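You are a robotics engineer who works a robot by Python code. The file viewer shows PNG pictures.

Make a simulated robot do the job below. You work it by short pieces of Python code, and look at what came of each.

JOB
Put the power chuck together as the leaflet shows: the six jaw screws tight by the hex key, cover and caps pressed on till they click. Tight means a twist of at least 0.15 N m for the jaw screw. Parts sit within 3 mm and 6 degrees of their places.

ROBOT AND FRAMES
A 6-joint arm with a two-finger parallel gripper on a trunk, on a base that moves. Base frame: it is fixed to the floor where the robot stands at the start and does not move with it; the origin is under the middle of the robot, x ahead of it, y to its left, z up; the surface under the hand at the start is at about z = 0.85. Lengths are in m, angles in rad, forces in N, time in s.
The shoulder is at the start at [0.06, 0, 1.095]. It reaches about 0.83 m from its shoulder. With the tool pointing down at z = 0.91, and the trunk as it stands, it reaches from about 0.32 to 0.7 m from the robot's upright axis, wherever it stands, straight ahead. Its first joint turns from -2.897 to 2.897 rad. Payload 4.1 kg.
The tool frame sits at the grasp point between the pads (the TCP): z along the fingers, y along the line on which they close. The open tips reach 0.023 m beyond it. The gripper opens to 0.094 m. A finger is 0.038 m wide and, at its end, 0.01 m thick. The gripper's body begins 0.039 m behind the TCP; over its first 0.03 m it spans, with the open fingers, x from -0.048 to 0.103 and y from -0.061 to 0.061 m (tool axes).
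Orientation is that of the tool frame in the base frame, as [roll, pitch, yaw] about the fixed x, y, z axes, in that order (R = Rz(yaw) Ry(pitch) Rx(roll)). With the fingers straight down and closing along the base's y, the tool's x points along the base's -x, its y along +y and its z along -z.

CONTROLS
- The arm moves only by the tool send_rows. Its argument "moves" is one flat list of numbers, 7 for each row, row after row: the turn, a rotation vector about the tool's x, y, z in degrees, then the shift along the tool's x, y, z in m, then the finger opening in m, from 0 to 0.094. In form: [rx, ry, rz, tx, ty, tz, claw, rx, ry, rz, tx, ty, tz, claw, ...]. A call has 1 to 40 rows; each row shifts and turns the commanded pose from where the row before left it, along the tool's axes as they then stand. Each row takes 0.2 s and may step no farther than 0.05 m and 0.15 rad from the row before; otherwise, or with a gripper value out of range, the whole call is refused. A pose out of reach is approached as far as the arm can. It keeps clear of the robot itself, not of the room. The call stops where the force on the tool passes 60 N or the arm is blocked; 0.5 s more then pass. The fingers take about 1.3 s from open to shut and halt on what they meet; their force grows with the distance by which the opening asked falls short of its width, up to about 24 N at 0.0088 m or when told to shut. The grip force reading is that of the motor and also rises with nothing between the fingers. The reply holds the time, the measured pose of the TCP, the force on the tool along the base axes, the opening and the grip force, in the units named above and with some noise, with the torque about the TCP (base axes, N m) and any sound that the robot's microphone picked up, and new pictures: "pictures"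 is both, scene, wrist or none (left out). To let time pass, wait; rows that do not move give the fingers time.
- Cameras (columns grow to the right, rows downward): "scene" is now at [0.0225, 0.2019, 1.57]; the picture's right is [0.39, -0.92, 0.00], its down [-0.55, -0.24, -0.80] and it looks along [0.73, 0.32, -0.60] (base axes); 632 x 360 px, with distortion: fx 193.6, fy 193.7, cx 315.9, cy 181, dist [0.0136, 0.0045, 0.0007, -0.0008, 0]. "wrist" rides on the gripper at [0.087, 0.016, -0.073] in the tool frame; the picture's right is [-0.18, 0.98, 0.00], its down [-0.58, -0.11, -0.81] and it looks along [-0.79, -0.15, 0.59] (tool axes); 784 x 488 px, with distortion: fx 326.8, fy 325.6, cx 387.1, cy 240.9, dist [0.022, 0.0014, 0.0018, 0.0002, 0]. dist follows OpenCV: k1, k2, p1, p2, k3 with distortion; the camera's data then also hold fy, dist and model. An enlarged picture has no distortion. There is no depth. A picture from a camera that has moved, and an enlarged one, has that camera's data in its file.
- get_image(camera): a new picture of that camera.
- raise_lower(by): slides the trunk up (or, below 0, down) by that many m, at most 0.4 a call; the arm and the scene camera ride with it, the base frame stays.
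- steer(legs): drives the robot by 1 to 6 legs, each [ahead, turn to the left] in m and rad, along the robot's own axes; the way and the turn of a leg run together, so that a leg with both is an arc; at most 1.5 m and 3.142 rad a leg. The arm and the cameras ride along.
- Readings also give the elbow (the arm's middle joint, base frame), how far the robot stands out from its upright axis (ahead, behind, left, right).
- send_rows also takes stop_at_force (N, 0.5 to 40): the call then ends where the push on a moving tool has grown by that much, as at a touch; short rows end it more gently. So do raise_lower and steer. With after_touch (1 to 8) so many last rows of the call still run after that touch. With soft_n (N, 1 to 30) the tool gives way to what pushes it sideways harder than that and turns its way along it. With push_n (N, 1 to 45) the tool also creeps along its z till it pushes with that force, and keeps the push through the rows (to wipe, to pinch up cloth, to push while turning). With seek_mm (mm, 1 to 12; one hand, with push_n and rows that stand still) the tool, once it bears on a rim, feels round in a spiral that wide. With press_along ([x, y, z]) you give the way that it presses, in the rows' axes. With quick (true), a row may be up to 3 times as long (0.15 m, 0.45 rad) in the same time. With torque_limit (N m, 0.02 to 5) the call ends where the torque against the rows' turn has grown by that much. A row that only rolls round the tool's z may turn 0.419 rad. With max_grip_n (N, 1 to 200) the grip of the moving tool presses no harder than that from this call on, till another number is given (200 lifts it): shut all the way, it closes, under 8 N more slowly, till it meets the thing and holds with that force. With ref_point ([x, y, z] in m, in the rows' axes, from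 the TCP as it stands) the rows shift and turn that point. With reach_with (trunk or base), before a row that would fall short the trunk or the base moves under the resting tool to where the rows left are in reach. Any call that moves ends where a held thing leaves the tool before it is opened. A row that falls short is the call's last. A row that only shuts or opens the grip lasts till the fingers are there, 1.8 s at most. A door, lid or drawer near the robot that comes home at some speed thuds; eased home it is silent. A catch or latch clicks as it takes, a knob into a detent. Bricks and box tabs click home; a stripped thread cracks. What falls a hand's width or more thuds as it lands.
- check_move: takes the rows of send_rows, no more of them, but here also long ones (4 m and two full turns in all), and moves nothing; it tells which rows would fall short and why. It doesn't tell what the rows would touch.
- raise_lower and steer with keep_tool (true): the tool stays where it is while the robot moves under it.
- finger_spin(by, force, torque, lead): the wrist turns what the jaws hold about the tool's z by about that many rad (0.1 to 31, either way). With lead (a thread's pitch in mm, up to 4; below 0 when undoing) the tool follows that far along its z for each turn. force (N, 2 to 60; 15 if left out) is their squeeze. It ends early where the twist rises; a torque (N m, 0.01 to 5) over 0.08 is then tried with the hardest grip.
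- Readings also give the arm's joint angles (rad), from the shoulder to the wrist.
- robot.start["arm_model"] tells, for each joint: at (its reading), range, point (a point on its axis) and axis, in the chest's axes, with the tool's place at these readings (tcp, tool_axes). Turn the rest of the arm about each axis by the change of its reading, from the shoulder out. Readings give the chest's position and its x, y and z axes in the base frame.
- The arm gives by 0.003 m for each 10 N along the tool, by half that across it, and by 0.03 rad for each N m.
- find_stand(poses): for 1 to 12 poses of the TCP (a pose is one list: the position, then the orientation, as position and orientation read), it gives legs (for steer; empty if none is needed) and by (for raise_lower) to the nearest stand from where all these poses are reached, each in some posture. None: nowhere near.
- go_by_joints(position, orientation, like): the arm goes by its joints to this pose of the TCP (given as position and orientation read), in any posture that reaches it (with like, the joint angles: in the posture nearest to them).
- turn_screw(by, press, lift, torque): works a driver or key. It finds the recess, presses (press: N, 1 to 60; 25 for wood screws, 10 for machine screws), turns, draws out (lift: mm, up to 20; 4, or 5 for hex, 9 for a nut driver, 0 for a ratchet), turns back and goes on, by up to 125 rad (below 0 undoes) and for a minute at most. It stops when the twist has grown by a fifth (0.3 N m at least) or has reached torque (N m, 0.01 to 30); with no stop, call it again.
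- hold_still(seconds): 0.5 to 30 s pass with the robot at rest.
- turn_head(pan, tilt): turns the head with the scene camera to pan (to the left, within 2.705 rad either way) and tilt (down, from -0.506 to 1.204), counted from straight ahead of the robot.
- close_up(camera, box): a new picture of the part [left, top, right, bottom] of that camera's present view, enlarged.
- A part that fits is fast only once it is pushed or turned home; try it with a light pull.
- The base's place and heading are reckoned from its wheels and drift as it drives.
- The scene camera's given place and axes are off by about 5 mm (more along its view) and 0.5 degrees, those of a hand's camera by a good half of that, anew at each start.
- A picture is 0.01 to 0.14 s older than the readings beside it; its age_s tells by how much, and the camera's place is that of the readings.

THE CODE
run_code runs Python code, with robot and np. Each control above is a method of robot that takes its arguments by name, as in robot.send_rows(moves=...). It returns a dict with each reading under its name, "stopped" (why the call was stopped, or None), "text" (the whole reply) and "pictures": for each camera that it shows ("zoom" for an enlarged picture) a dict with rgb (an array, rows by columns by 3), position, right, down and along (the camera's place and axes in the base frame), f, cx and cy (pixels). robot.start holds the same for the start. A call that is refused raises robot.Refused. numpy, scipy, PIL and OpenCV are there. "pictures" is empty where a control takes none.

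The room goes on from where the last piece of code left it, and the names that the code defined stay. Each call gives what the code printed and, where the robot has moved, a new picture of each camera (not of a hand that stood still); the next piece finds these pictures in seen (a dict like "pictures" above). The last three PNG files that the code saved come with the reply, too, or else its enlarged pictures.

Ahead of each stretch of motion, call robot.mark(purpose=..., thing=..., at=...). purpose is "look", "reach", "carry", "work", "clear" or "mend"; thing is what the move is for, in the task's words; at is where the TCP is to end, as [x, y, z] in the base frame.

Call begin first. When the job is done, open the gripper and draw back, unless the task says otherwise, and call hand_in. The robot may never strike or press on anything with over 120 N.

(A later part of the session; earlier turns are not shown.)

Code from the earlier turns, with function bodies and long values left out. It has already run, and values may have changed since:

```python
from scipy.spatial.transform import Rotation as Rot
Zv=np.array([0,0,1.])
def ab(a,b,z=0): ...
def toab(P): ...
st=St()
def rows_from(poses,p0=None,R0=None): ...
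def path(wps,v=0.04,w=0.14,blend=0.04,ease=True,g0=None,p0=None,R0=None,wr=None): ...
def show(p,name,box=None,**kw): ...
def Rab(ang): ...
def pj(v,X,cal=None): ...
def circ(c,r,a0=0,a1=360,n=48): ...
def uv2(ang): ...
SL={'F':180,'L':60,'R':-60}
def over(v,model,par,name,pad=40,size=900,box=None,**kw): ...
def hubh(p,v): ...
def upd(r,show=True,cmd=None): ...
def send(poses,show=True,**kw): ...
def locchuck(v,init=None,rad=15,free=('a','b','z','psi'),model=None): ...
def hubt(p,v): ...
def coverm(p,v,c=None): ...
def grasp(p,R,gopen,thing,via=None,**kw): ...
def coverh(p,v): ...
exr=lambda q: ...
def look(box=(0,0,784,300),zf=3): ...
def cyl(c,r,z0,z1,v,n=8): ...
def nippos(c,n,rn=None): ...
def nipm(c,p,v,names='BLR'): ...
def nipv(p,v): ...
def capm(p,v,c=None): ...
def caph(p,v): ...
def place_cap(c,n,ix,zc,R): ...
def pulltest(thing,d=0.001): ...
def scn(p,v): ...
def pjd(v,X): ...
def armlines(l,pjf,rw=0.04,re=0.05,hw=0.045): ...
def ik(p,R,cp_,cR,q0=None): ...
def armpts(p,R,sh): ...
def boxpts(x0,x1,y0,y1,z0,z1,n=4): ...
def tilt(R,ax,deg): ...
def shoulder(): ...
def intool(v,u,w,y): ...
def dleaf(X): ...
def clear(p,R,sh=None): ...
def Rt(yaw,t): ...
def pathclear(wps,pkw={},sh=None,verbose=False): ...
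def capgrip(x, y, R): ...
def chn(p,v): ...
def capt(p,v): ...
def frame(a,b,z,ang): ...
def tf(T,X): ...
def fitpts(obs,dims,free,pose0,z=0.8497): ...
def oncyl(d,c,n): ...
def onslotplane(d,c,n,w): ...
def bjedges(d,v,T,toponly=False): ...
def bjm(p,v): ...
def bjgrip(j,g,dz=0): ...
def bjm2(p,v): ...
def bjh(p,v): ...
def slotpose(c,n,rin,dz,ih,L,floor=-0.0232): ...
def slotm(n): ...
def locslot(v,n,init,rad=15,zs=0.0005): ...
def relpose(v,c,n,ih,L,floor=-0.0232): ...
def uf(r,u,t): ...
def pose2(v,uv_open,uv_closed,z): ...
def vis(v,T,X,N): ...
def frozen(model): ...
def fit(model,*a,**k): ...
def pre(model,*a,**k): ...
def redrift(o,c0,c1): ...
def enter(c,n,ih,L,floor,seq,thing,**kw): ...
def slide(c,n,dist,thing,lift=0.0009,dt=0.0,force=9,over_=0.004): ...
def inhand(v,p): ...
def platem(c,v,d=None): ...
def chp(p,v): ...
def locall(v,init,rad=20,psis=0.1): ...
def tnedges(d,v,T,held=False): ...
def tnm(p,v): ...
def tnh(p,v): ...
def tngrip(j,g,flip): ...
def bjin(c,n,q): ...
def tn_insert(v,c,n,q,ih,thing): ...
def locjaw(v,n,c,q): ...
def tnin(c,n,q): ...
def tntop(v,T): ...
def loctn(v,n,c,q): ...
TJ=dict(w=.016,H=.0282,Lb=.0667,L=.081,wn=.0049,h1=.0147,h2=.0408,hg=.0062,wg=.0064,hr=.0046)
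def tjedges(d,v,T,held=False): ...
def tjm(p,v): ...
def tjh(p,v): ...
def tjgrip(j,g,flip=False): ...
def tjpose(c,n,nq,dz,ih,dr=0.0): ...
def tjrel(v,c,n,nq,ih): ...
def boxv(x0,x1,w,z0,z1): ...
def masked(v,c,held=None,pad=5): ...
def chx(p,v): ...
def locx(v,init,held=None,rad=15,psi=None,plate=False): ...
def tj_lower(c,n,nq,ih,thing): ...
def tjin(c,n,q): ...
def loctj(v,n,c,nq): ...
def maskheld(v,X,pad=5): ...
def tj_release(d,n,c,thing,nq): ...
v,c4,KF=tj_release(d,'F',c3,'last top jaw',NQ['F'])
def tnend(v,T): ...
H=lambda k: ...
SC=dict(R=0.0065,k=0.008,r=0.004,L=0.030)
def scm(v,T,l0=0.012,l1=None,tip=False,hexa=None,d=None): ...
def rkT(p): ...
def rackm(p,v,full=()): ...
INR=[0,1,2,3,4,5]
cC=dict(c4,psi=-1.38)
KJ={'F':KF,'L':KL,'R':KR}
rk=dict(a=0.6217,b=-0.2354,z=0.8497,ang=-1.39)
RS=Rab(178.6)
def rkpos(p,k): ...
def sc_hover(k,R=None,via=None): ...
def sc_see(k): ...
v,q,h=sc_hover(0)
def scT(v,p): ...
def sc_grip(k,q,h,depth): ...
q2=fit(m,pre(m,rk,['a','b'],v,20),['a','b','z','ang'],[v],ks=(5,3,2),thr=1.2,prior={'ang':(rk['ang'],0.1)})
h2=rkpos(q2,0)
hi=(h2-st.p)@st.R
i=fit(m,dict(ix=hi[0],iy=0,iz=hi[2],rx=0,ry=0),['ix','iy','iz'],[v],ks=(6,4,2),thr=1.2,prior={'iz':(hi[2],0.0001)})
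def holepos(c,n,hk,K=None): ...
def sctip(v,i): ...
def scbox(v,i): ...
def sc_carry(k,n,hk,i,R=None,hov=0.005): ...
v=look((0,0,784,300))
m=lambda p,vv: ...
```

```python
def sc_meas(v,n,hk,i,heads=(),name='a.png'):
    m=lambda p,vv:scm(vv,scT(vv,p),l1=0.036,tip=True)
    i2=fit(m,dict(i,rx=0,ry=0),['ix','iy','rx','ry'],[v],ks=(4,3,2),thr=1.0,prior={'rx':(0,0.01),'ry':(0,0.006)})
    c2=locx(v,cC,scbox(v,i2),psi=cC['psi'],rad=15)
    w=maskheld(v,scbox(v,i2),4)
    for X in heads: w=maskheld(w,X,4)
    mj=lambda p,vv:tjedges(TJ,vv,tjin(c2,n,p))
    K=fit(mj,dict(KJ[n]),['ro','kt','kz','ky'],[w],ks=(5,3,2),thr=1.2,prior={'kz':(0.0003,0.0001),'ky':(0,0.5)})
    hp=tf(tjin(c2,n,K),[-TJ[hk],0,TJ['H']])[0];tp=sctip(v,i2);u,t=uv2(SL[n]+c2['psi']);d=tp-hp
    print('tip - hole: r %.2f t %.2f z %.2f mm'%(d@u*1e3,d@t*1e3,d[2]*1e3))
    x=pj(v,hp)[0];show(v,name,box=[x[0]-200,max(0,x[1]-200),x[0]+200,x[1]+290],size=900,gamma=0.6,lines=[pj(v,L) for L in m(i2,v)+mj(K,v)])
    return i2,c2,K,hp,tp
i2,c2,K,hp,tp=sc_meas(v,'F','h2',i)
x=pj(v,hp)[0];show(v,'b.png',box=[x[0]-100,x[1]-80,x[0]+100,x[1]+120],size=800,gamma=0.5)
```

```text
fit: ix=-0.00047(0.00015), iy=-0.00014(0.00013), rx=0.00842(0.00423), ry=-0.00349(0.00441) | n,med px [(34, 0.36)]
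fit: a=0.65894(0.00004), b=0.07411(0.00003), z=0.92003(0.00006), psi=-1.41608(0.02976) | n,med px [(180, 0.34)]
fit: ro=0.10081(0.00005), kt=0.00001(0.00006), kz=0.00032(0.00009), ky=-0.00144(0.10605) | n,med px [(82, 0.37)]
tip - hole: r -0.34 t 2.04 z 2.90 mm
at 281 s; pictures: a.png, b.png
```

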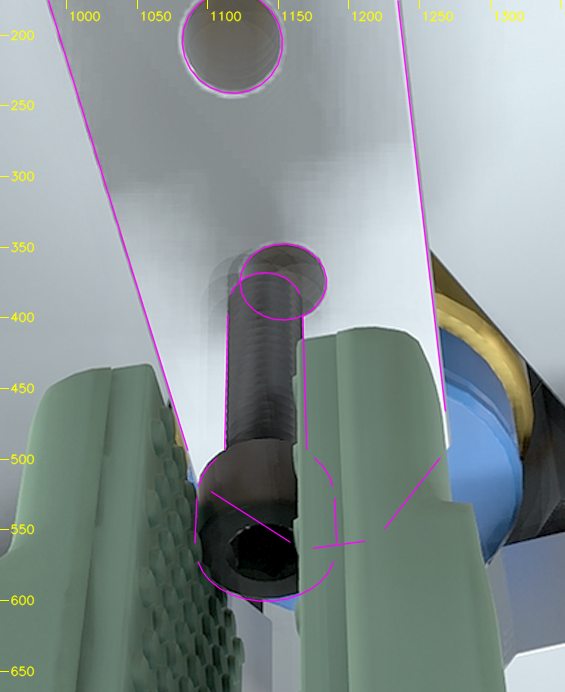

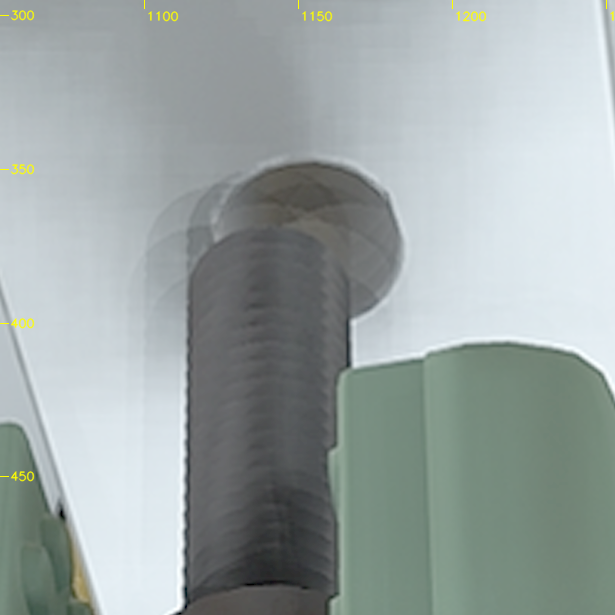

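```python
SC['ct']=0.0007
i2,c2,K,hp,tp=sc_meas(v,'F','h2',i)
def sc_insert(n,hp,tp,dr=0.0,depth=0.0226):
    u,t=uv2(SL[n]+cC['psi']);d=hp+u*dr-tp;h=-d[2];d[2]=0;p0=st.p+d
    zs=[h-0.0005,max(min(h-0.0015,0.0015),0.0008),-0.0015]+list(np.arange(-0.006,-depth+0.002,-0.0045))+[-depth,-depth-0.002,-depth-0.0035]
    ps=[(p0+Zv*(z-h),RS if st.R[:,0]@RS[:,0]>0.999 else st.R,0.0) for z in zs];z0=st.p[2]-h
    ps=[(p,st.R,g) for p,Q,g in ps]
    robot.mark(purpose='carry',thing='jaw screw',at=[float(x) for x in p0-Zv*(h+depth)])
    r=send(ps,stop_at_force=3);uf(r,u,t);print('depth by readings %.1f'%((z0-st.mp[2])*1e3));return r
r=sc_insert('F',hp,tp,0.0003)
def sc_depth(n,hk,i,heads=(),name='a.png'):
    v=look((0,0,784,300));m=lambda p,vv:scm(vv,scT(vv,p))
    c2=locx(v,cC,scbox(v,i),psi=cC['psi'],rad=15);w=maskheld(v,scbox(v,i),4)
    for X in heads: w=maskheld(w,X,4)
    mj=lambda p,vv:tjedges(TJ,vv,tjin(c2,n,p))
    K=fit(mj,dict(KJ[n]),['ro','kt','kz','ky'],[w],ks=(5,3,2),thr=1.2,prior={'kz':(0.0003,0.0001),'ky':(0,0.5)})
    hp=tf(tjin(c2,n,K),[-TJ[hk],0,TJ['H']])[0];u,t=uv2(SL[n]+c2['psi']);d=scT(v,i)[:3,3]-Zv*0.008-hp
    print('head underside - hole (if not slipped): r %.2f t %.2f z %.2f mm'%(d@u*1e3,d@t*1e3,d[2]*1e3))
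    x=pj(v,hp)[0];show(v,name,box=[x[0]-250,max(0,x[1]-300),x[0]+250,x[1]+200],size=900,gamma=0.6,lines=[pj(v,L) for L in m(i,v)+mj(K,v)])
    return v,c2,K,hp,d
v,c3,K,hp,d=sc_depth('F','h2',i2)
```

```text
fit: ix=-0.00016(0.00010), iy=-0.00008(0.00011), rx=0.00812(0.00383), ry=-0.00099(0.00349) | n,med px [(35, 0.34)]
fit: a=0.65894(0.00004), b=0.07411(0.00003), z=0.92003(0.00006), psi=-1.41608(0.02976) | n,med px [(180, 0.34)]
fit: ro=0.10081(0.00005), kt=0.00001(0.00006), kz=0.00032(0.00009), ky=0.00284(0.10633) | n,med px [(81, 0.38)]
tip - hole: r 0.07 t 1.96 z 2.90 mm
t 283.2 ab [0.5992 0.0769 0.9959] F [-1.3 -0.2  0. ] T [-0.02 -0.    0.01] w 0.0108 gf 24.1 | stopped in row 10: the force on the tool changed by as much as was asked; the commanded pose now lies on the r 
   F out/t/z [1.3 0.2 0. ] T [0.02 0.   0.01]
depth by readings 23.9
fit: a=0.65993(0.00004), b=0.07418(0.00002), z=0.92082(0.00005), psi=-1.46570(0.02643) | n,med px [(182, 0.34)]
fit: ro=0.10103(0.00005), kt=-0.00033(0.00005), kz=0.00030(0.00009), ky=-0.20038(0.12210) | n,med px [(65, 0.35)]
head underside - hole (if not slipped): r 0.36 t -0.74 z 4.96 mm
at 283 s; pictures: scene, wrist, c.png, a.png
```

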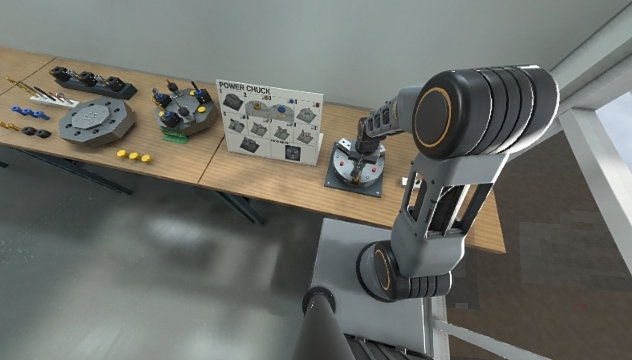

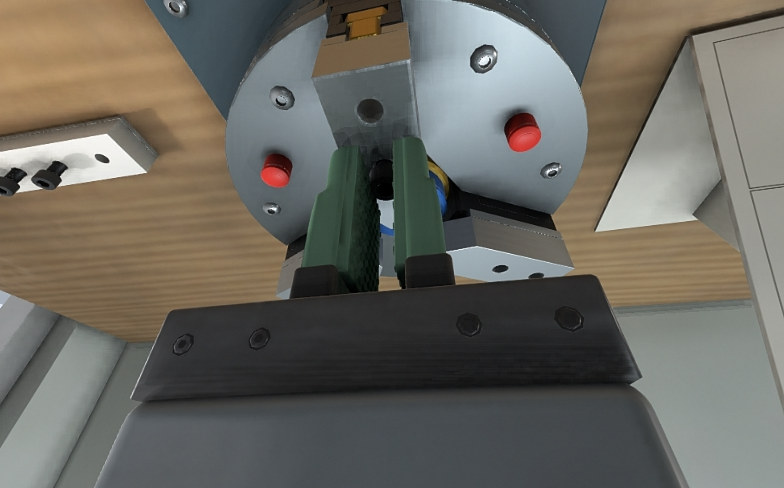

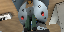

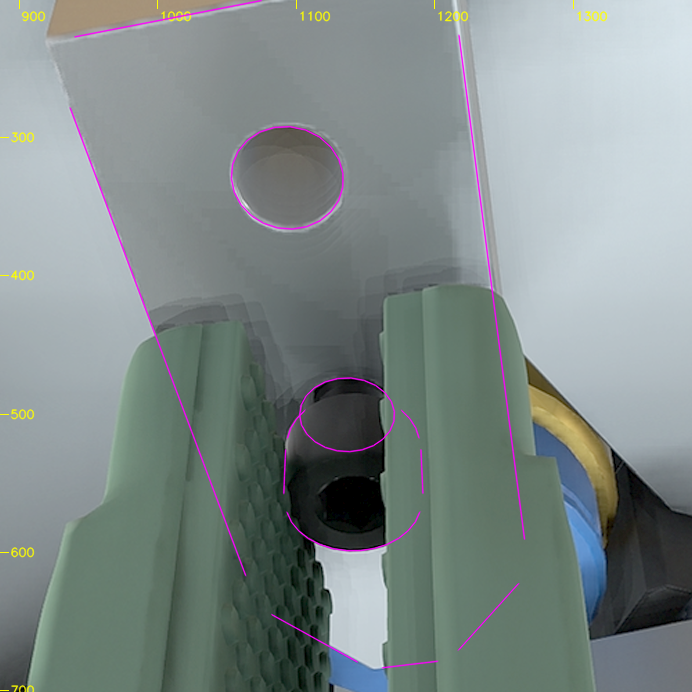

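```python
u,t=uv2(SL['F']+cC['psi'])
robot.mark(purpose='work',thing='jaw screw',at=[float(x) for x in st.p-Zv*0.003])
p1=st.p+t*0.0008-u*0.0001-Zv*0.0007
r=send([(p1,st.R,0.0)]);uf(r,u,t);j0=r['joint angles'];t0=r['t']
r=upd(robot.finger_spin(by=4*np.pi,lead=1.25,force=15));print(r['text']);print(j0,r['joint angles'],r['t']-t0)
v=look((0,0,784,300));show(v,'a.png',box=[700,100,1600,800],size=1000,gamma=0.6)
```

```text
t 283.6 ab [0.6    0.0762 0.9973] F [ 0.1 -0.4 -0.1] T [-0.04  0.02  0.  ] w 0.0108 gf 24.0 |  
   F out/t/z [-0.1  0.4 -0.1] T [ 0.04 -0.02  0.  ]
t 328.5 ab [0.5998 0.0756 0.9925] F [ 0.9  0.3 -1.3] T [0.01 0.04 0.02] w 0.0189 gf 0.1 |  ['mean force: [0.14, 0.15, 0.04]', 'fingers rolled: 12.566', 'strokes: 6']
t: 328.5
position: [0.512, 0.3233, 0.9923]
orientation: [3.138, -0.011, -2.738]
contact_force: [0.7, 0.7, -1.3]
mean force: [0.14, 0.15, 0.04]
torque: [-0.01, 0.04, 0.02]
gripper_width: 0.0189
gripper_force: 0.1
joint angles: [-0.276, 0.382, 0.0, 2.187, 0.012, 0.583, 0.314]
elbow: [0.3539, 0.1789, 1.4329]
trunk travel left (down, up): [-0.587, 0.003]
robot x, y, heading: [0.1852, 0.0539, 0.45]
stands out: [0.462, 0.26, 0.29, 0.268]
chest position: [0.187, 0.055, 1.1569]
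chest axes: [[0.8997, 0.4366, 0.0], [-0.4366, 0.8997, -0.0001], [0.0, 0.0001, 1.0]]
head pan, tilt: [0.199, 1.1]
fingers rolled: 12.566
strokes: 6
[-0.278, 0.368, 0.0, 2.189, 0.007, 0.585, 0.311] [-0.276, 0.382, 0.0, 2.187, 0.012, 0.583, 0.314] 44.89999999999998
at 329 s; pictures: scene, wrist, c.png, a.png
```

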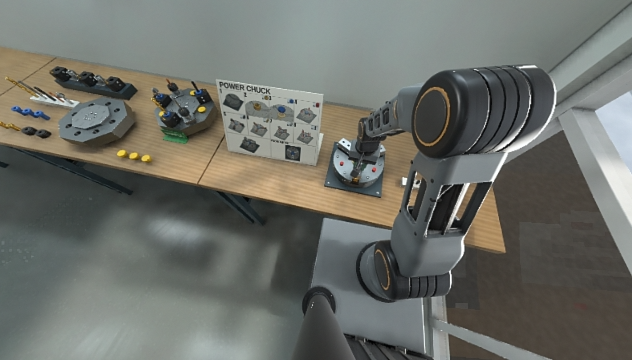

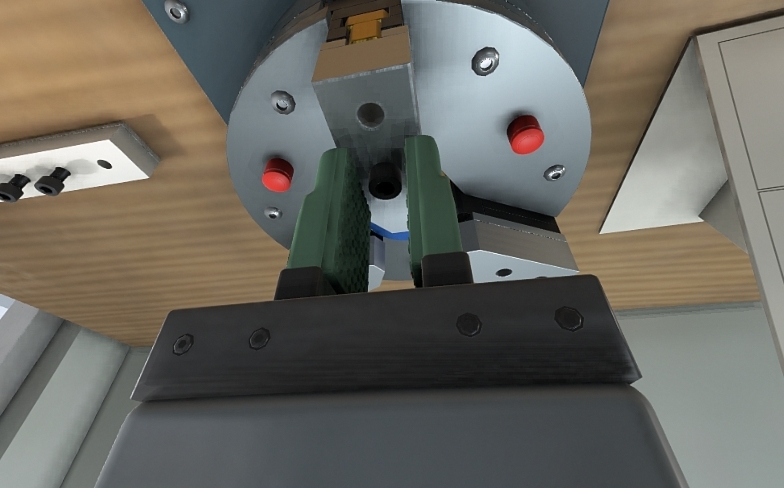

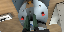

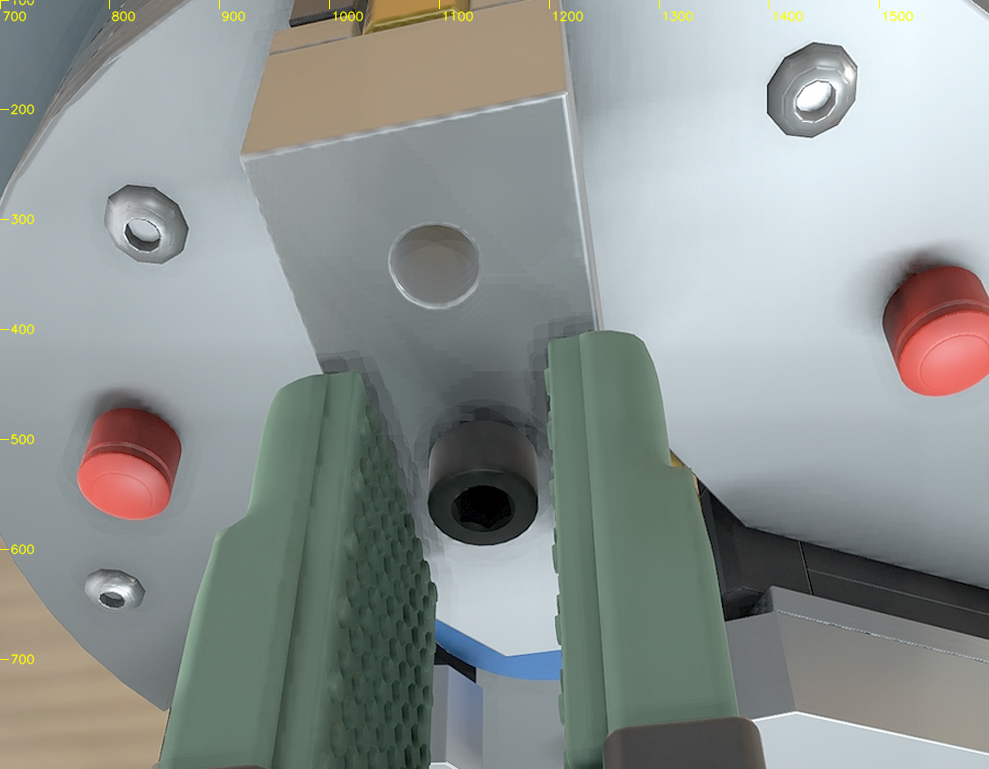

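```python
HZ={}
def headT(c,n,K,hk,p):
    T=tjin(c,n,K);T[:3,3]=tf(T,[-TJ[hk]+p['sr'],p['st'],TJ['H']+p['sz']+0.008])[0];return T
def headbox(T): return tf(T,np.r_[circ([0,0,0],0.0068),circ([0,0,-0.008],0.0068)])
def sc_height(v,n,hk,sz0,name='a.png',c=None):
    hb={k:headbox(headT(cC,k[0],KJ[k[0]],k[1],HZ[k])) for k in HZ if k!=(n,hk)}
    p0=dict(sr=0,st=0,sz=sz0);hb[(n,hk)]=headbox(headT(cC,n,KJ[n],hk,p0));w=v
    for X in hb.values(): w=maskheld(w,X,8)
    c2=locx(w,c or cC,psi=cC['psi'],rad=15)
    mj=lambda p,vv:tjedges(TJ,vv,tjin(c2,n,p))
    K=fit(mj,dict(KJ[n]),['ro','kt','kz','ky'],[w],ks=(5,3,2),thr=1.2,prior={'kz':(0.0003,0.0001),'ky':(0,0.5)})
    m=lambda p,vv:scm(vv,headT(c2,n,K,hk,p))
    p=fit(m,pre(m,p0,['st','sz'],v,15),['sr','st','sz'],[v],ks=(4,3,2),thr=1.0,prior={'sr':(0,0.0003)})
    print('head: r %.2f t %.2f gap %.2f mm; jaw ro %.2f'%(p['sr']*1e3,p['st']*1e3,p['sz']*1e3,K['ro']*1e3))
    x=pj(v,headT(c2,n,K,hk,p)[:3,3])[0];show(v,name,box=[x[0]-250,max(0,x[1]-350),x[0]+250,x[1]+150],size=900,gamma=0.6,lines=[pj(v,L) for L in m(p,v)+mj(K,v)])
    return c2,K,p
c2,K,p=sc_height(v,'F','h2',0.0025)
```

```text
fit: a=0.65996(0.00003), b=0.07412(0.00002), z=0.91967(0.00005), psi=-1.37594(0.02769) | n,med px [(176, 0.32)]
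fit: ro=0.10096(0.00004), kt=-0.00036(0.00006), kz=0.00029(0.00008), ky=-0.16302(0.11994) | n,med px [(71, 0.51)]
fit: sr=0.00001(0.00027), st=0.00008(0.00007), sz=0.00162(0.00028) | n,med px [(30, 0.36)]
head: r 0.01 t 0.08 gap 1.62 mm; jaw ro 100.96
at 329 s; pictures: a.png
```

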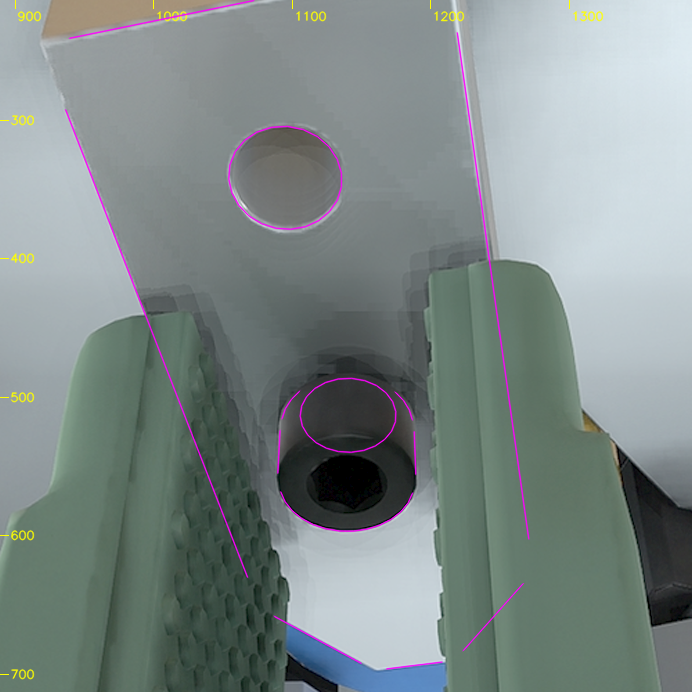

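```python
HZ[('F','h2')]=dict(sr=0.0002,st=0.0001,sz=0.0019);KJ['F']=dict(K);cC=dict(cC,a=0.6596,b=0.0741,z=0.920,psi=-1.40)
rk=dict(a=0.6225,b=-0.2351,z=0.8497,ang=-1.36)
def sc_hover(k,yaw,e,lift=0.02):
    R=Rab(yaw);h=rkpos(rk,k)+Zv*(0.023+0.008)-R[:,0]*e;x=toab(h);p0=st.p.copy();zt=max(p0[2]+lift,1.012)
    g=st.grip if st.grip>0.01 else 0.019
    wps=[(np.r_[p0[:2],zt],st.R,g),(ab(x[0],x[1]+0.02,1.008),R,0.024),(h,R,0.024)]
    up=[(p0+Zv*0.008,st.R,g)]
    ps=up+path(wps,p0=up[0][0],R0=st.R,g0=g,v=0.042,blend=0.05)
    X=np.array([toab(p) for p,Q,g in ps]);rr=np.hypot(X[:,0]-cC['a'],X[:,1]-cC['b']);print('fingertip z over chuck',(X[rr<0.135,2]-0.023).round(3),'clearance',np.array([clear(p,Q) for p,Q,g in ps]).min(0).round(3))
    t=robot.check_move(moves=rows_from(ps))['text'];assert 'every row is in reach' in t,t
    robot.mark(purpose='reach',thing='jaw screw',at=[float(x) for x in h]);r=send(ps);print(r['joint angles'])
    return sc_see(k)
def sc_grip(k,q,h,e,yaw,depth=0.006):
    R=Rab(yaw);pg=h+Zv*(0.023-depth)-R[:,0]*e
    ps=[((st.p+pg)/2+np.r_[(pg-st.p)[:2]/2,0],R,0.023),(pg,R,0.022),(pg,R,0.022),(pg,R,0.0)]
    robot.mark(purpose='reach',thing='jaw screw',at=[float(x) for x in pg]);r=send(ps)
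    v=look((0,0,784,300));m=lambda p,vv:rackm(p,vv,INR)
    q2=fit(m,pre(m,rk,['a','b'],v,20),['a','b','z','ang'],[v],ks=(5,3,2),thr=1.2,prior={'ang':(rk['ang'],0.1)})
    hi=(rkpos(q2,k)-st.p)@st.R;print('head in tool by rack',(hi*1e3).round(2))
    m=lambda p,vv:scm(vv,scT(vv,p),l1=0.019)
    i=fit(m,dict(ix=hi[0],iy=0,iz=hi[2],rx=0,ry=0),['ix','iy','iz'],[v],ks=(5,3,2),thr=1.2,prior={'iz':(hi[2],0.0001)})
    over(v,m,i,'a.png',pad=150,size=800,gamma=0.6);return v,i
st.grip=0.019
v,q,h=sc_hover(1,178.6,-0.010)
```

```text
fingertip z over chuck [0.977 0.989 0.988 0.988 0.987] clearance [0.217 0.19  0.16  0.376]
t 331.3 ab [ 0.6131 -0.1822  0.924 ] F [0.3 0.9 0.2] T [-0.01  0.03  0.02] w 0.0238 gf 0.1 |  
[0.415, 0.623, 0.0, 2.068, -0.003, 0.447, -0.372]
fit: a=0.62320(0.00004), b=-0.23467(0.00004), z=0.84953(0.00005), ang=-1.43929(0.01876) | n,med px [(224, 0.35)]
fit: a=0.62476(0.00007), b=-0.18065(0.00004) | n,med px [(34, 0.12)]
head vs rack mm [0.2  0.04 0.  ] head in tool [-11.63   1.2   32.19]
at 331 s; pictures: scene, wrist, c.png, a.png
```

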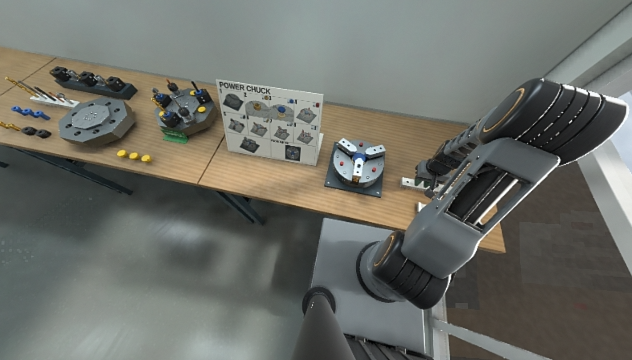

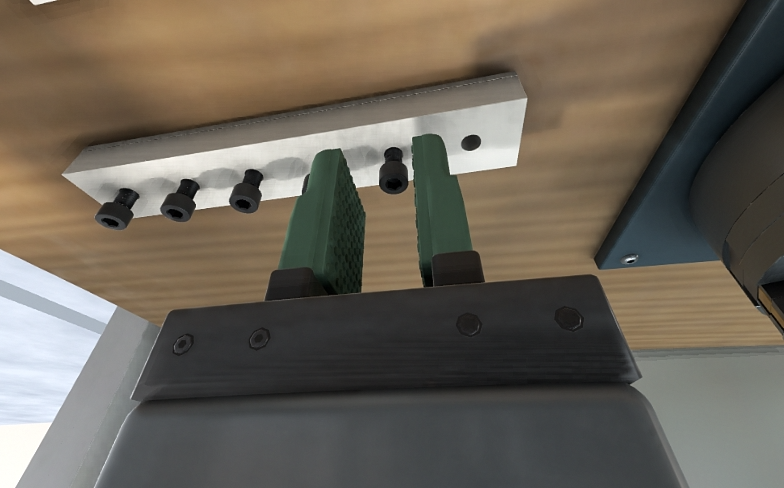

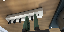

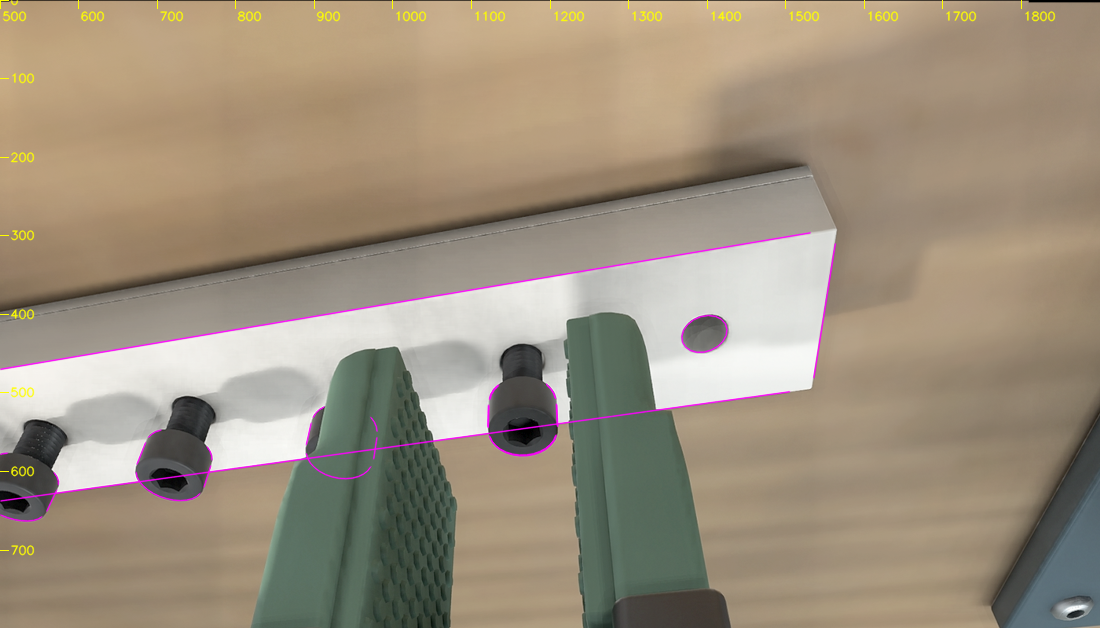

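```python
v,i=sc_grip(1,q,h,-0.010,178.6)
```

```text
t 332.6 ab [ 0.6158 -0.1797  0.9091] F [0.1 0.  0. ] T [-0.02 -0.04  0.02] w 0.0114 gf 24.0 |  ['mean force: [-0.03, 0.1, -0.16]']
fit: a=0.62283(0.00004), b=-0.23502(0.00004), z=0.84995(0.00004), ang=-1.39972(0.01915) | n,med px [(210, 0.37)]
head in tool by rack [-8.97 -0.65 16.63]
fit: ix=-0.00923(0.00015), iy=-0.00023(0.00006), iz=0.01662(0.00010) | n,med px [(25, 0.19)]
at 333 s; pictures: scene, wrist, c.png, a.png
```

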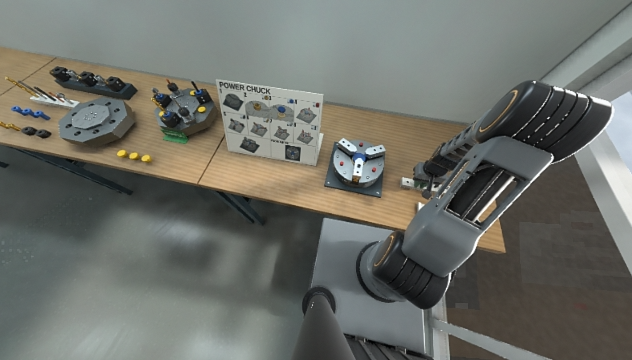

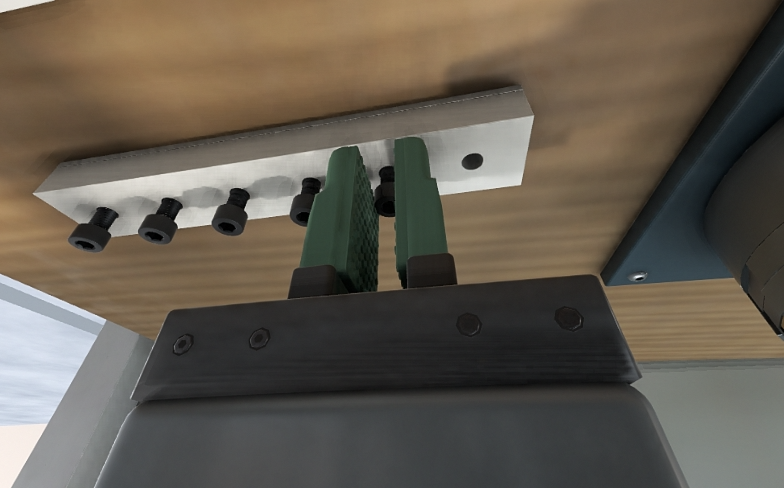

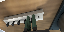

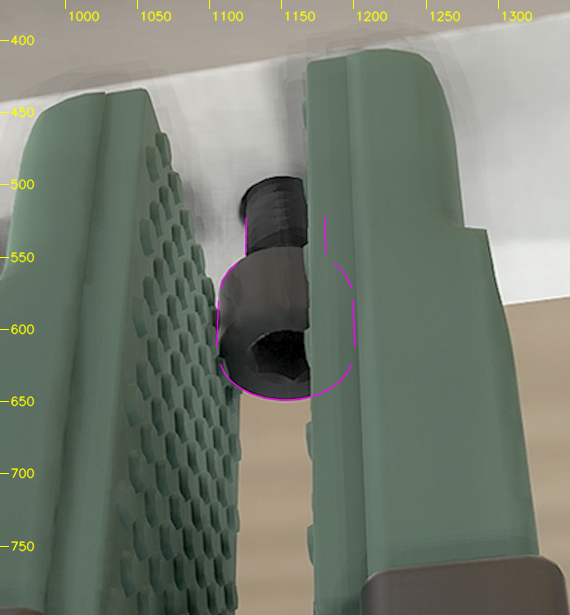

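```python
def jawsm(c,v,Ks=None,only=None):
    E=[]
    for n in (only or SL): E+=tjedges(TJ,v,tjin(c,n,(Ks or KJ)[n]))
    return E
def headsb(c=None,skip=None): return [headbox(headT(c or cC,k[0],KJ[k[0]],k[1],HZ[k])) for k in HZ if k!=skip]
def sc_meas(v,n,hk,i,name='a.png'):
    m=lambda p,vv:scm(vv,scT(vv,p),l1=0.036,tip=True)
    i2=fit(m,dict(i,rx=0,ry=0),['ix','iy','rx','ry'],[v],ks=(4,3,2),thr=1.0,prior={'rx':(0,0.01),'ry':(0,0.005),'ix':(i['ix'],0.0002)})
    w=maskheld(v,scbox(v,i2),4)
    for X in headsb(): w=maskheld(w,X,12)
    c2=locx(w,cC,psi=cC['psi'],rad=15)
    mj=lambda p,vv:tjedges(TJ,vv,tjin(c2,n,p))
    K=fit(mj,dict(KJ[n]),['ro','kt','kz','ky'],[w],ks=(5,3,2),thr=1.2,prior={'kz':(0.0003,0.0001),'ky':(0,0.5)})
    hp=tf(tjin(c2,n,K),[-TJ[hk],0,TJ['H']])[0];tp=sctip(v,i2);u,t=uv2(SL[n]+c2['psi']);d=tp-hp
    print('tip - hole: r %.2f t %.2f z %.2f mm'%(d@u*1e3,d@t*1e3,d[2]*1e3))
    x=pj(v,hp)[0];show(v,name,box=[x[0]-300,max(0,x[1]-250),x[0]+300,x[1]+290],size=1000,gamma=0.6,lines=[pj(v,L) for L in m(i2,v)+mj(K,v)])
    return i2,c2,K,hp,tp
r=sc_carry(1,'F','h1',i,R=Rab(223.6),hov=0.005)
v=look((0,0,784,300))
i2,c2,K,hp,tp=sc_meas(v,'F','h1',i)
```

```text
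tip z over chuck [1.004 1.004 1.003 0.984 0.969]
clearance [0.253 0.223 0.202 0.374]
t 335.8 ab [0.5669 0.0702 1.0252] F [ 0.7 -0.1  0.1] T [0.02 0.01 0.01] w 0.0114 gf 24.1 |  
fit: ix=-0.00926(0.00009), iy=-0.00030(0.00010), rx=0.00006(0.00444), ry=-0.00208(0.00469) | n,med px [(25, 0.36)]
fit: a=0.66018(0.00006), b=0.07405(0.00003), z=0.91935(0.00009), psi=-1.43819(0.03486) | n,med px [(166, 0.4)]
fit: ro=0.10109(0.00006), kt=-0.00058(0.00008), kz=0.00030(0.00010), ky=-0.34608(0.13185) | n,med px [(52, 0.2)]
tip - hole: r 0.34 t -0.08 z 6.55 mm
at 336 s; pictures: scene, wrist, c.png, a.png
```

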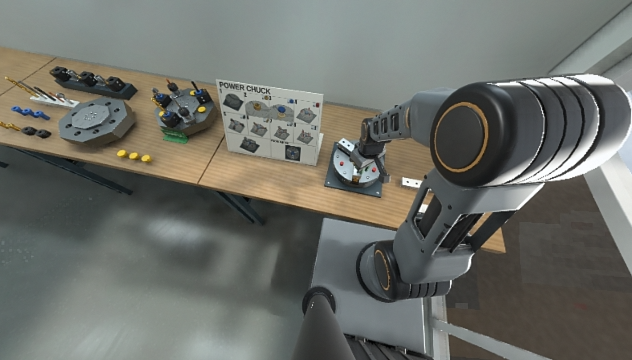

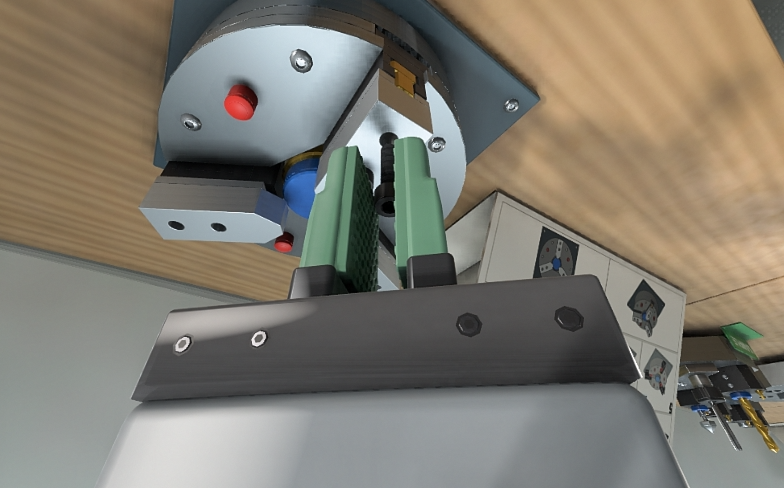

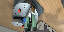

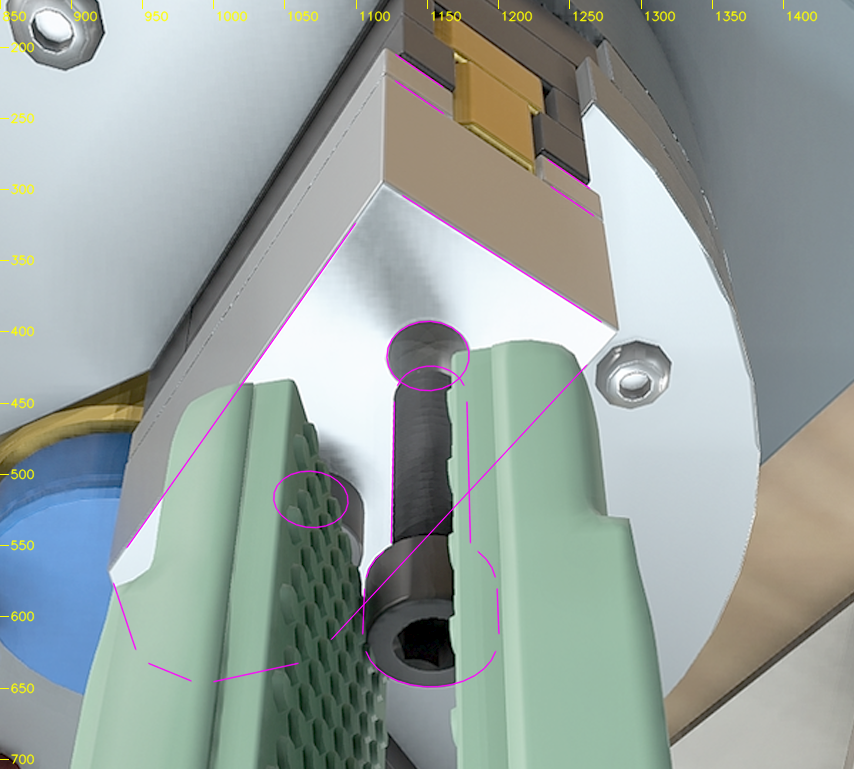

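```python
def sc_insert(n,hp,tp,dr=0.0,dt=0.0,depth=0.025):
    u,t=uv2(SL[n]+cC['psi']);d=hp+u*dr+t*dt-tp;h=-d[2];d[2]=0;p0=st.p+d*0.85
    zs=[(h+0.0012)/2,0.0012,-0.0015]+list(np.arange(-0.006,-depth+0.002,-0.0045))+[-depth,-depth-0.002,-depth-0.0035]
    z0=st.p[2]-h;ps=[(p0+Zv*(z-h),st.R,0.0) for z in zs]
    robot.mark(purpose='carry',thing='jaw screw',at=[float(x) for x in p0-Zv*(h+depth)])
    r=send(ps,stop_at_force=3);uf(r,u,t);print('depth by readings %.1f'%((z0-st.mp[2])*1e3));return r
def sc_depth(n,hk,i,name='a.png'):
    v=look((0,0,784,300));m=lambda p,vv:scm(vv,scT(vv,p))
    w=maskheld(v,scbox(v,i),4)
    for X in headsb(): w=maskheld(w,X,12)
    c2=locx(w,cC,psi=cC['psi'],rad=15)
    mj=lambda p,vv:tjedges(TJ,vv,tjin(c2,n,p))
    K=fit(mj,dict(KJ[n]),['ro','kt','kz','ky'],[w],ks=(5,3,2),thr=1.2,prior={'kz':(0.0003,0.0001),'ky':(0,0.5)})
    hp=tf(tjin(c2,n,K),[-TJ[hk],0,TJ['H']])[0];u,t=uv2(SL[n]+c2['psi']);d=scT(v,i)[:3,3]-Zv*0.008-hp
    print('head underside - hole (if not slipped): r %.2f t %.2f z %.2f mm'%(d@u*1e3,d@t*1e3,d[2]*1e3))
    x=pj(v,hp)[0];show(v,name,box=[x[0]-300,max(0,x[1]-350),x[0]+300,x[1]+200],size=1000,gamma=0.6,lines=[pj(v,L) for L in m(i,v)+mj(K,v)])
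    return v,c2,K,hp,d
r=sc_insert('F',hp,tp,0.0002)
v,c3,K,hp,d=sc_depth('F','h1',i2)
```

```text
t 338.4 ab [0.5661 0.0693 0.993 ] F [ 0.4 -1.4  0.9] T [ 0.01 -0.   -0.02] w 0.0114 gf 24.3 | stopped in row 10: the force on the tool changed by as much as was asked; the commanded pose now lies on the r 
   F out/t/z [-0.5  1.4  0.9] T [-0.01  0.   -0.02]
depth by readings 24.9
fit: a=0.66021(0.00006), b=0.07366(0.00003), z=0.91985(0.00007), psi=-1.39457(0.02766) | n,med px [(161, 0.26)]
fit: ro=0.10118(0.00007), kt=-0.00049(0.00019), kz=0.00031(0.00010), ky=-0.18139(0.19673) | n,med px [(22, 0.19)]
head underside - hole (if not slipped): r 0.80 t 0.29 z 4.35 mm
at 338 s; pictures: scene, wrist, c.png, a.png
```

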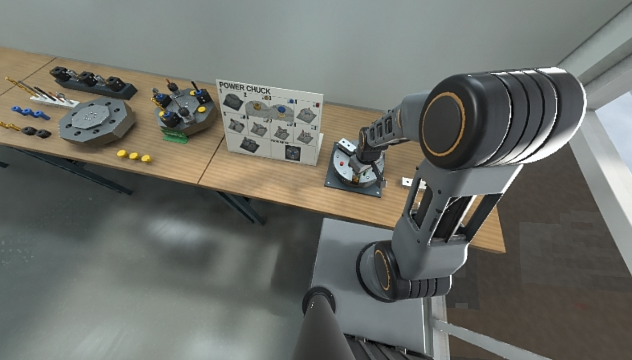

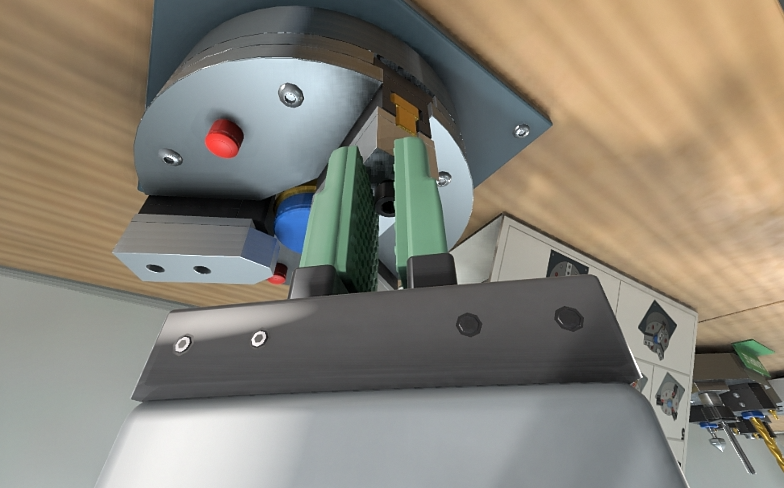

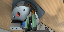

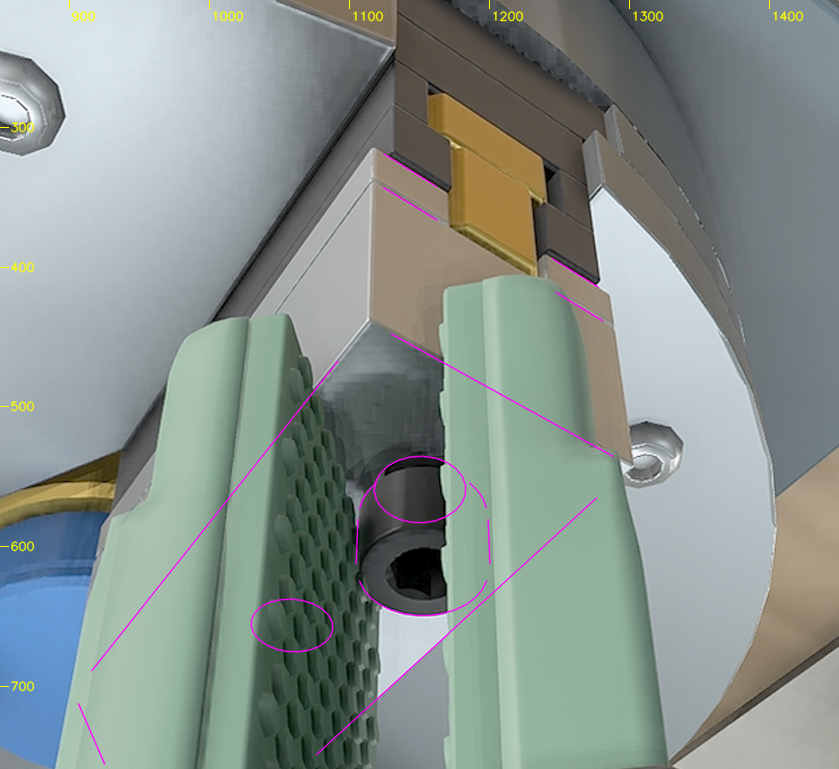

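```python
def sc_start(n,hk,i,deg,d,step=13.0,dz=0.0006):
    u,t=uv2(SL[n]+cC['psi']);ax=np.array([i['ix'],i['iy'],0]);c0=st.p+st.R@ax;R0=st.R.copy();N=int(np.ceil(deg/step))+1
    w=np.ones(N);w[0]=w[-1]=0.5;s=np.cumsum(w)/w.sum();corr=-np.r_[d[:2],0]*0.5;ps=[]
    for x in s:
        R=tilt(R0,Zv,-deg*x);ps.append((c0+corr*min(1,x*4)-Zv*(dz*min(1,x*4)+0.00125*deg*x/360)-R@ax,R,0.0))
    print('clearance',np.array([clear(p,Q) for p,Q,g in ps]).min(0).round(3))
    tx=robot.check_move(moves=rows_from(ps))['text'];assert 'every row is in reach' in tx,tx
    robot.mark(purpose='work',thing='jaw screw',at=[float(x) for x in ps[-1][0]])
    r=send(ps,torque_limit=0.12);uf(r,u,t);print(r['joint angles'])
    if r['stopped']: return r
    robot.mark(purpose='clear',thing='jaw screw',at=[float(x) for x in st.p+Zv*0.02])
    r=send([(st.p,st.R,0.018)]);return r
r=sc_start('F','h1',i2,90,d)
v=look((0,0,784,300))
c2,K,p=sc_height(v,'F','h1',0.004)
```

```text
clearance [0.233 0.203 0.176 0.416]
Traceback (most recent call last):
  File "code143", line 13, in <module>
    r=sc_start('F','h1',i2,90,d)
  File "code143", line 9, in sc_start
    r=send(ps,torque_limit=0.12);uf(r,u,t);print(r['joint angles'])
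  File "code34", line 24, in send
    r=robot.send_rows(moves=rows_from(ch),**kw)
Refused: row 2 steps farther than a row can; nothing moved
at 338 s; pictures: scene, wrist
```

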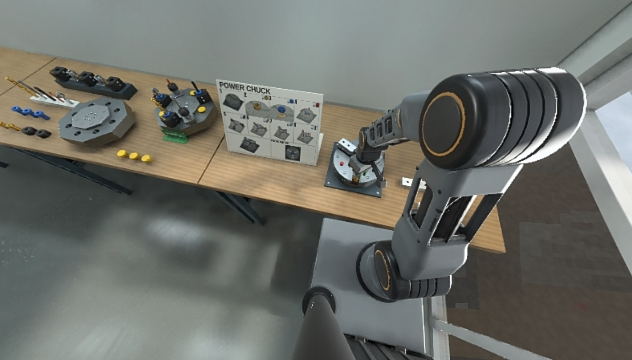

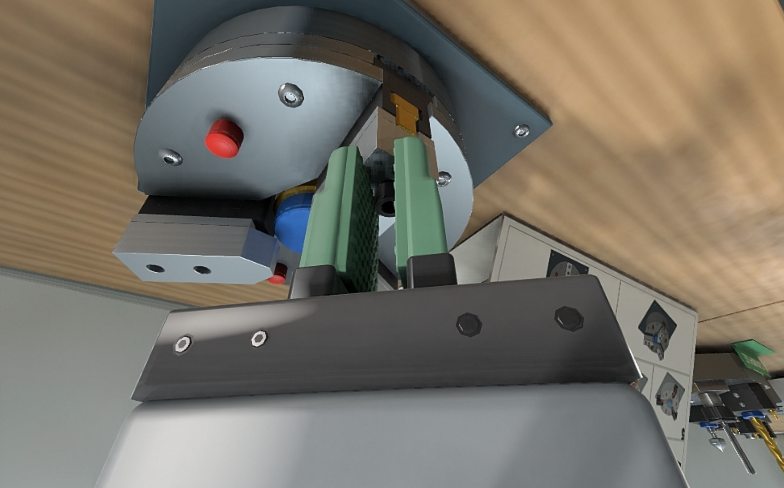

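```python
r=sc_start('F','h1',i2,90,d,step=8.3)
v=look((0,0,784,300))
c2,K,p=sc_height(v,'F','h1',0.004)
```

```text
clearance [0.233 0.203 0.176 0.416]
t 341.1 ab [0.567  0.0832 0.9932] F [-1.6 -0.4  0.8] T [ 0.02  0.06 -0.01] w 0.0114 gf 24.3 |  
   F out/t/z [1.6 0.4 0.8] T [-0.01 -0.06 -0.01]
[-0.326, 0.316, 0.0, 2.295, 0.007, 0.529, 1.14]
t 341.8 ab [0.5672 0.0833 0.9932] F [-0.3  0.   0.3] T [ 0.05 -0.04 -0.03] w 0.0176 gf 0.1 |  ['mean force: [-0.54, -0.44, -0.03]']
fit: a=0.65973(0.00005), b=0.07408(0.00003), z=0.91993(0.00007), psi=-1.45297(0.02484) | n,med px [(172, 0.36)]
fit: ro=0.10109(0.00007), kt=-0.00063(0.00016), kz=0.00038(0.00009), ky=-0.22210(0.15078) | n,med px [(48, 0.52)]
fit: sr=0.00016(0.00026), st=0.00066(0.00041), sz=0.00336(0.00042) | n,med px [(26, 0.25)]
head: r 0.16 t 0.66 gap 3.36 mm; jaw ro 101.09
at 342 s; pictures: scene, wrist, c.png, a.png
```

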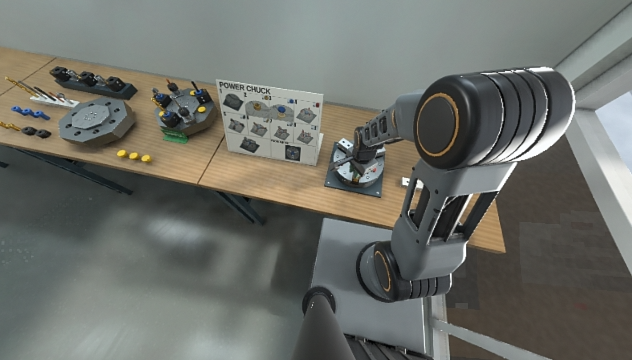

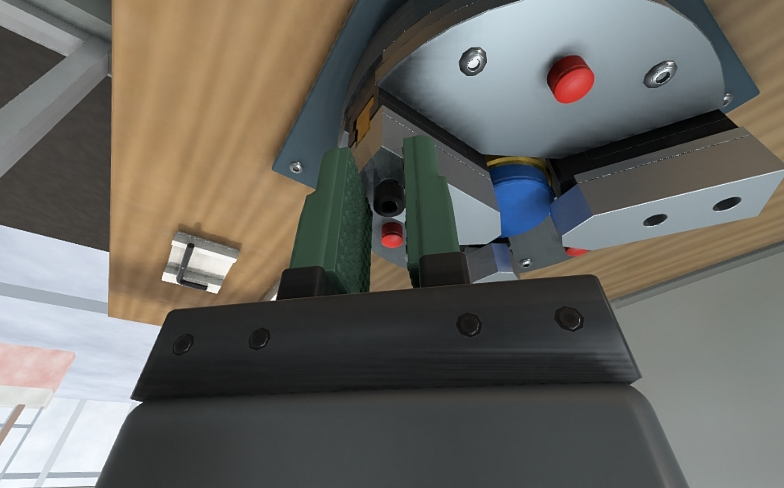

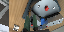

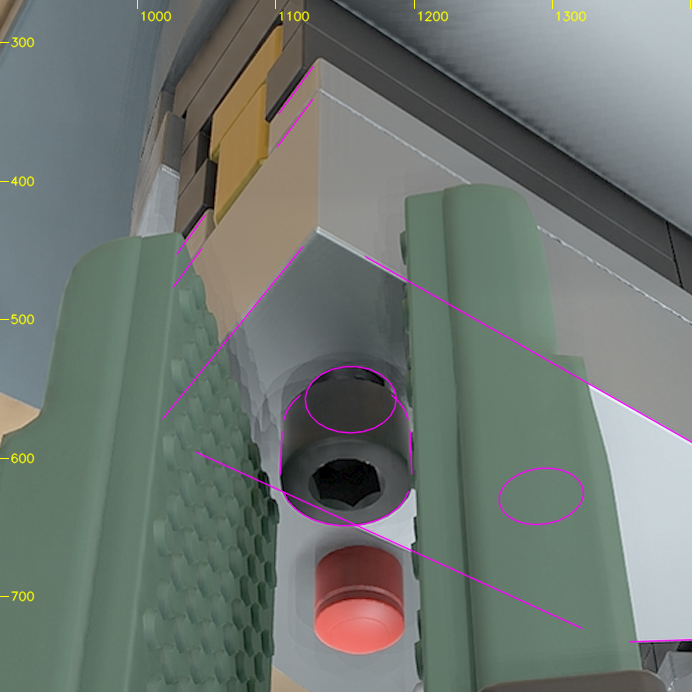

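```python
HZ[('F','h1')]=dict(sr=0.0002,st=0.0003,sz=0.0037);KJ['F']=dict(K,kz=0.0003);cC=dict(cC,a=0.6599,b=0.0740,psi=-1.41)
rk=dict(a=0.6229,b=-0.2350,z=0.8497,ang=-1.39)
vKey1=look((130,190,290,330),6)
v,q,h=sc_hover(2,198,0.0)
```

```text
fingertip z over chuck [0.978 0.99  0.989 0.989 0.988] clearance [0.236 0.205 0.181 0.361]
t 345.1 ab [ 0.6242 -0.2169  0.9233] F [0.3 0.6 0.3] T [ 0.    0.   -0.05] w 0.0236 gf 0.1 |  
[0.483, 0.672, 0.0, 1.969, 0.002, 0.497, -0.785]
fit: a=0.62215(0.00003), b=-0.23449(0.00002), z=0.84965(0.00004), ang=-1.45622(0.01686) | n,med px [(231, 0.47)]
fit: a=0.62278(0.00007), b=-0.21643(0.00004) | n,med px [(34, 0.29)]
head vs rack mm [0.17 0.06 0.  ] head in tool [ 0.88  0.67 31.2 ]
at 345 s; pictures: scene, wrist, c.png, a.png
```

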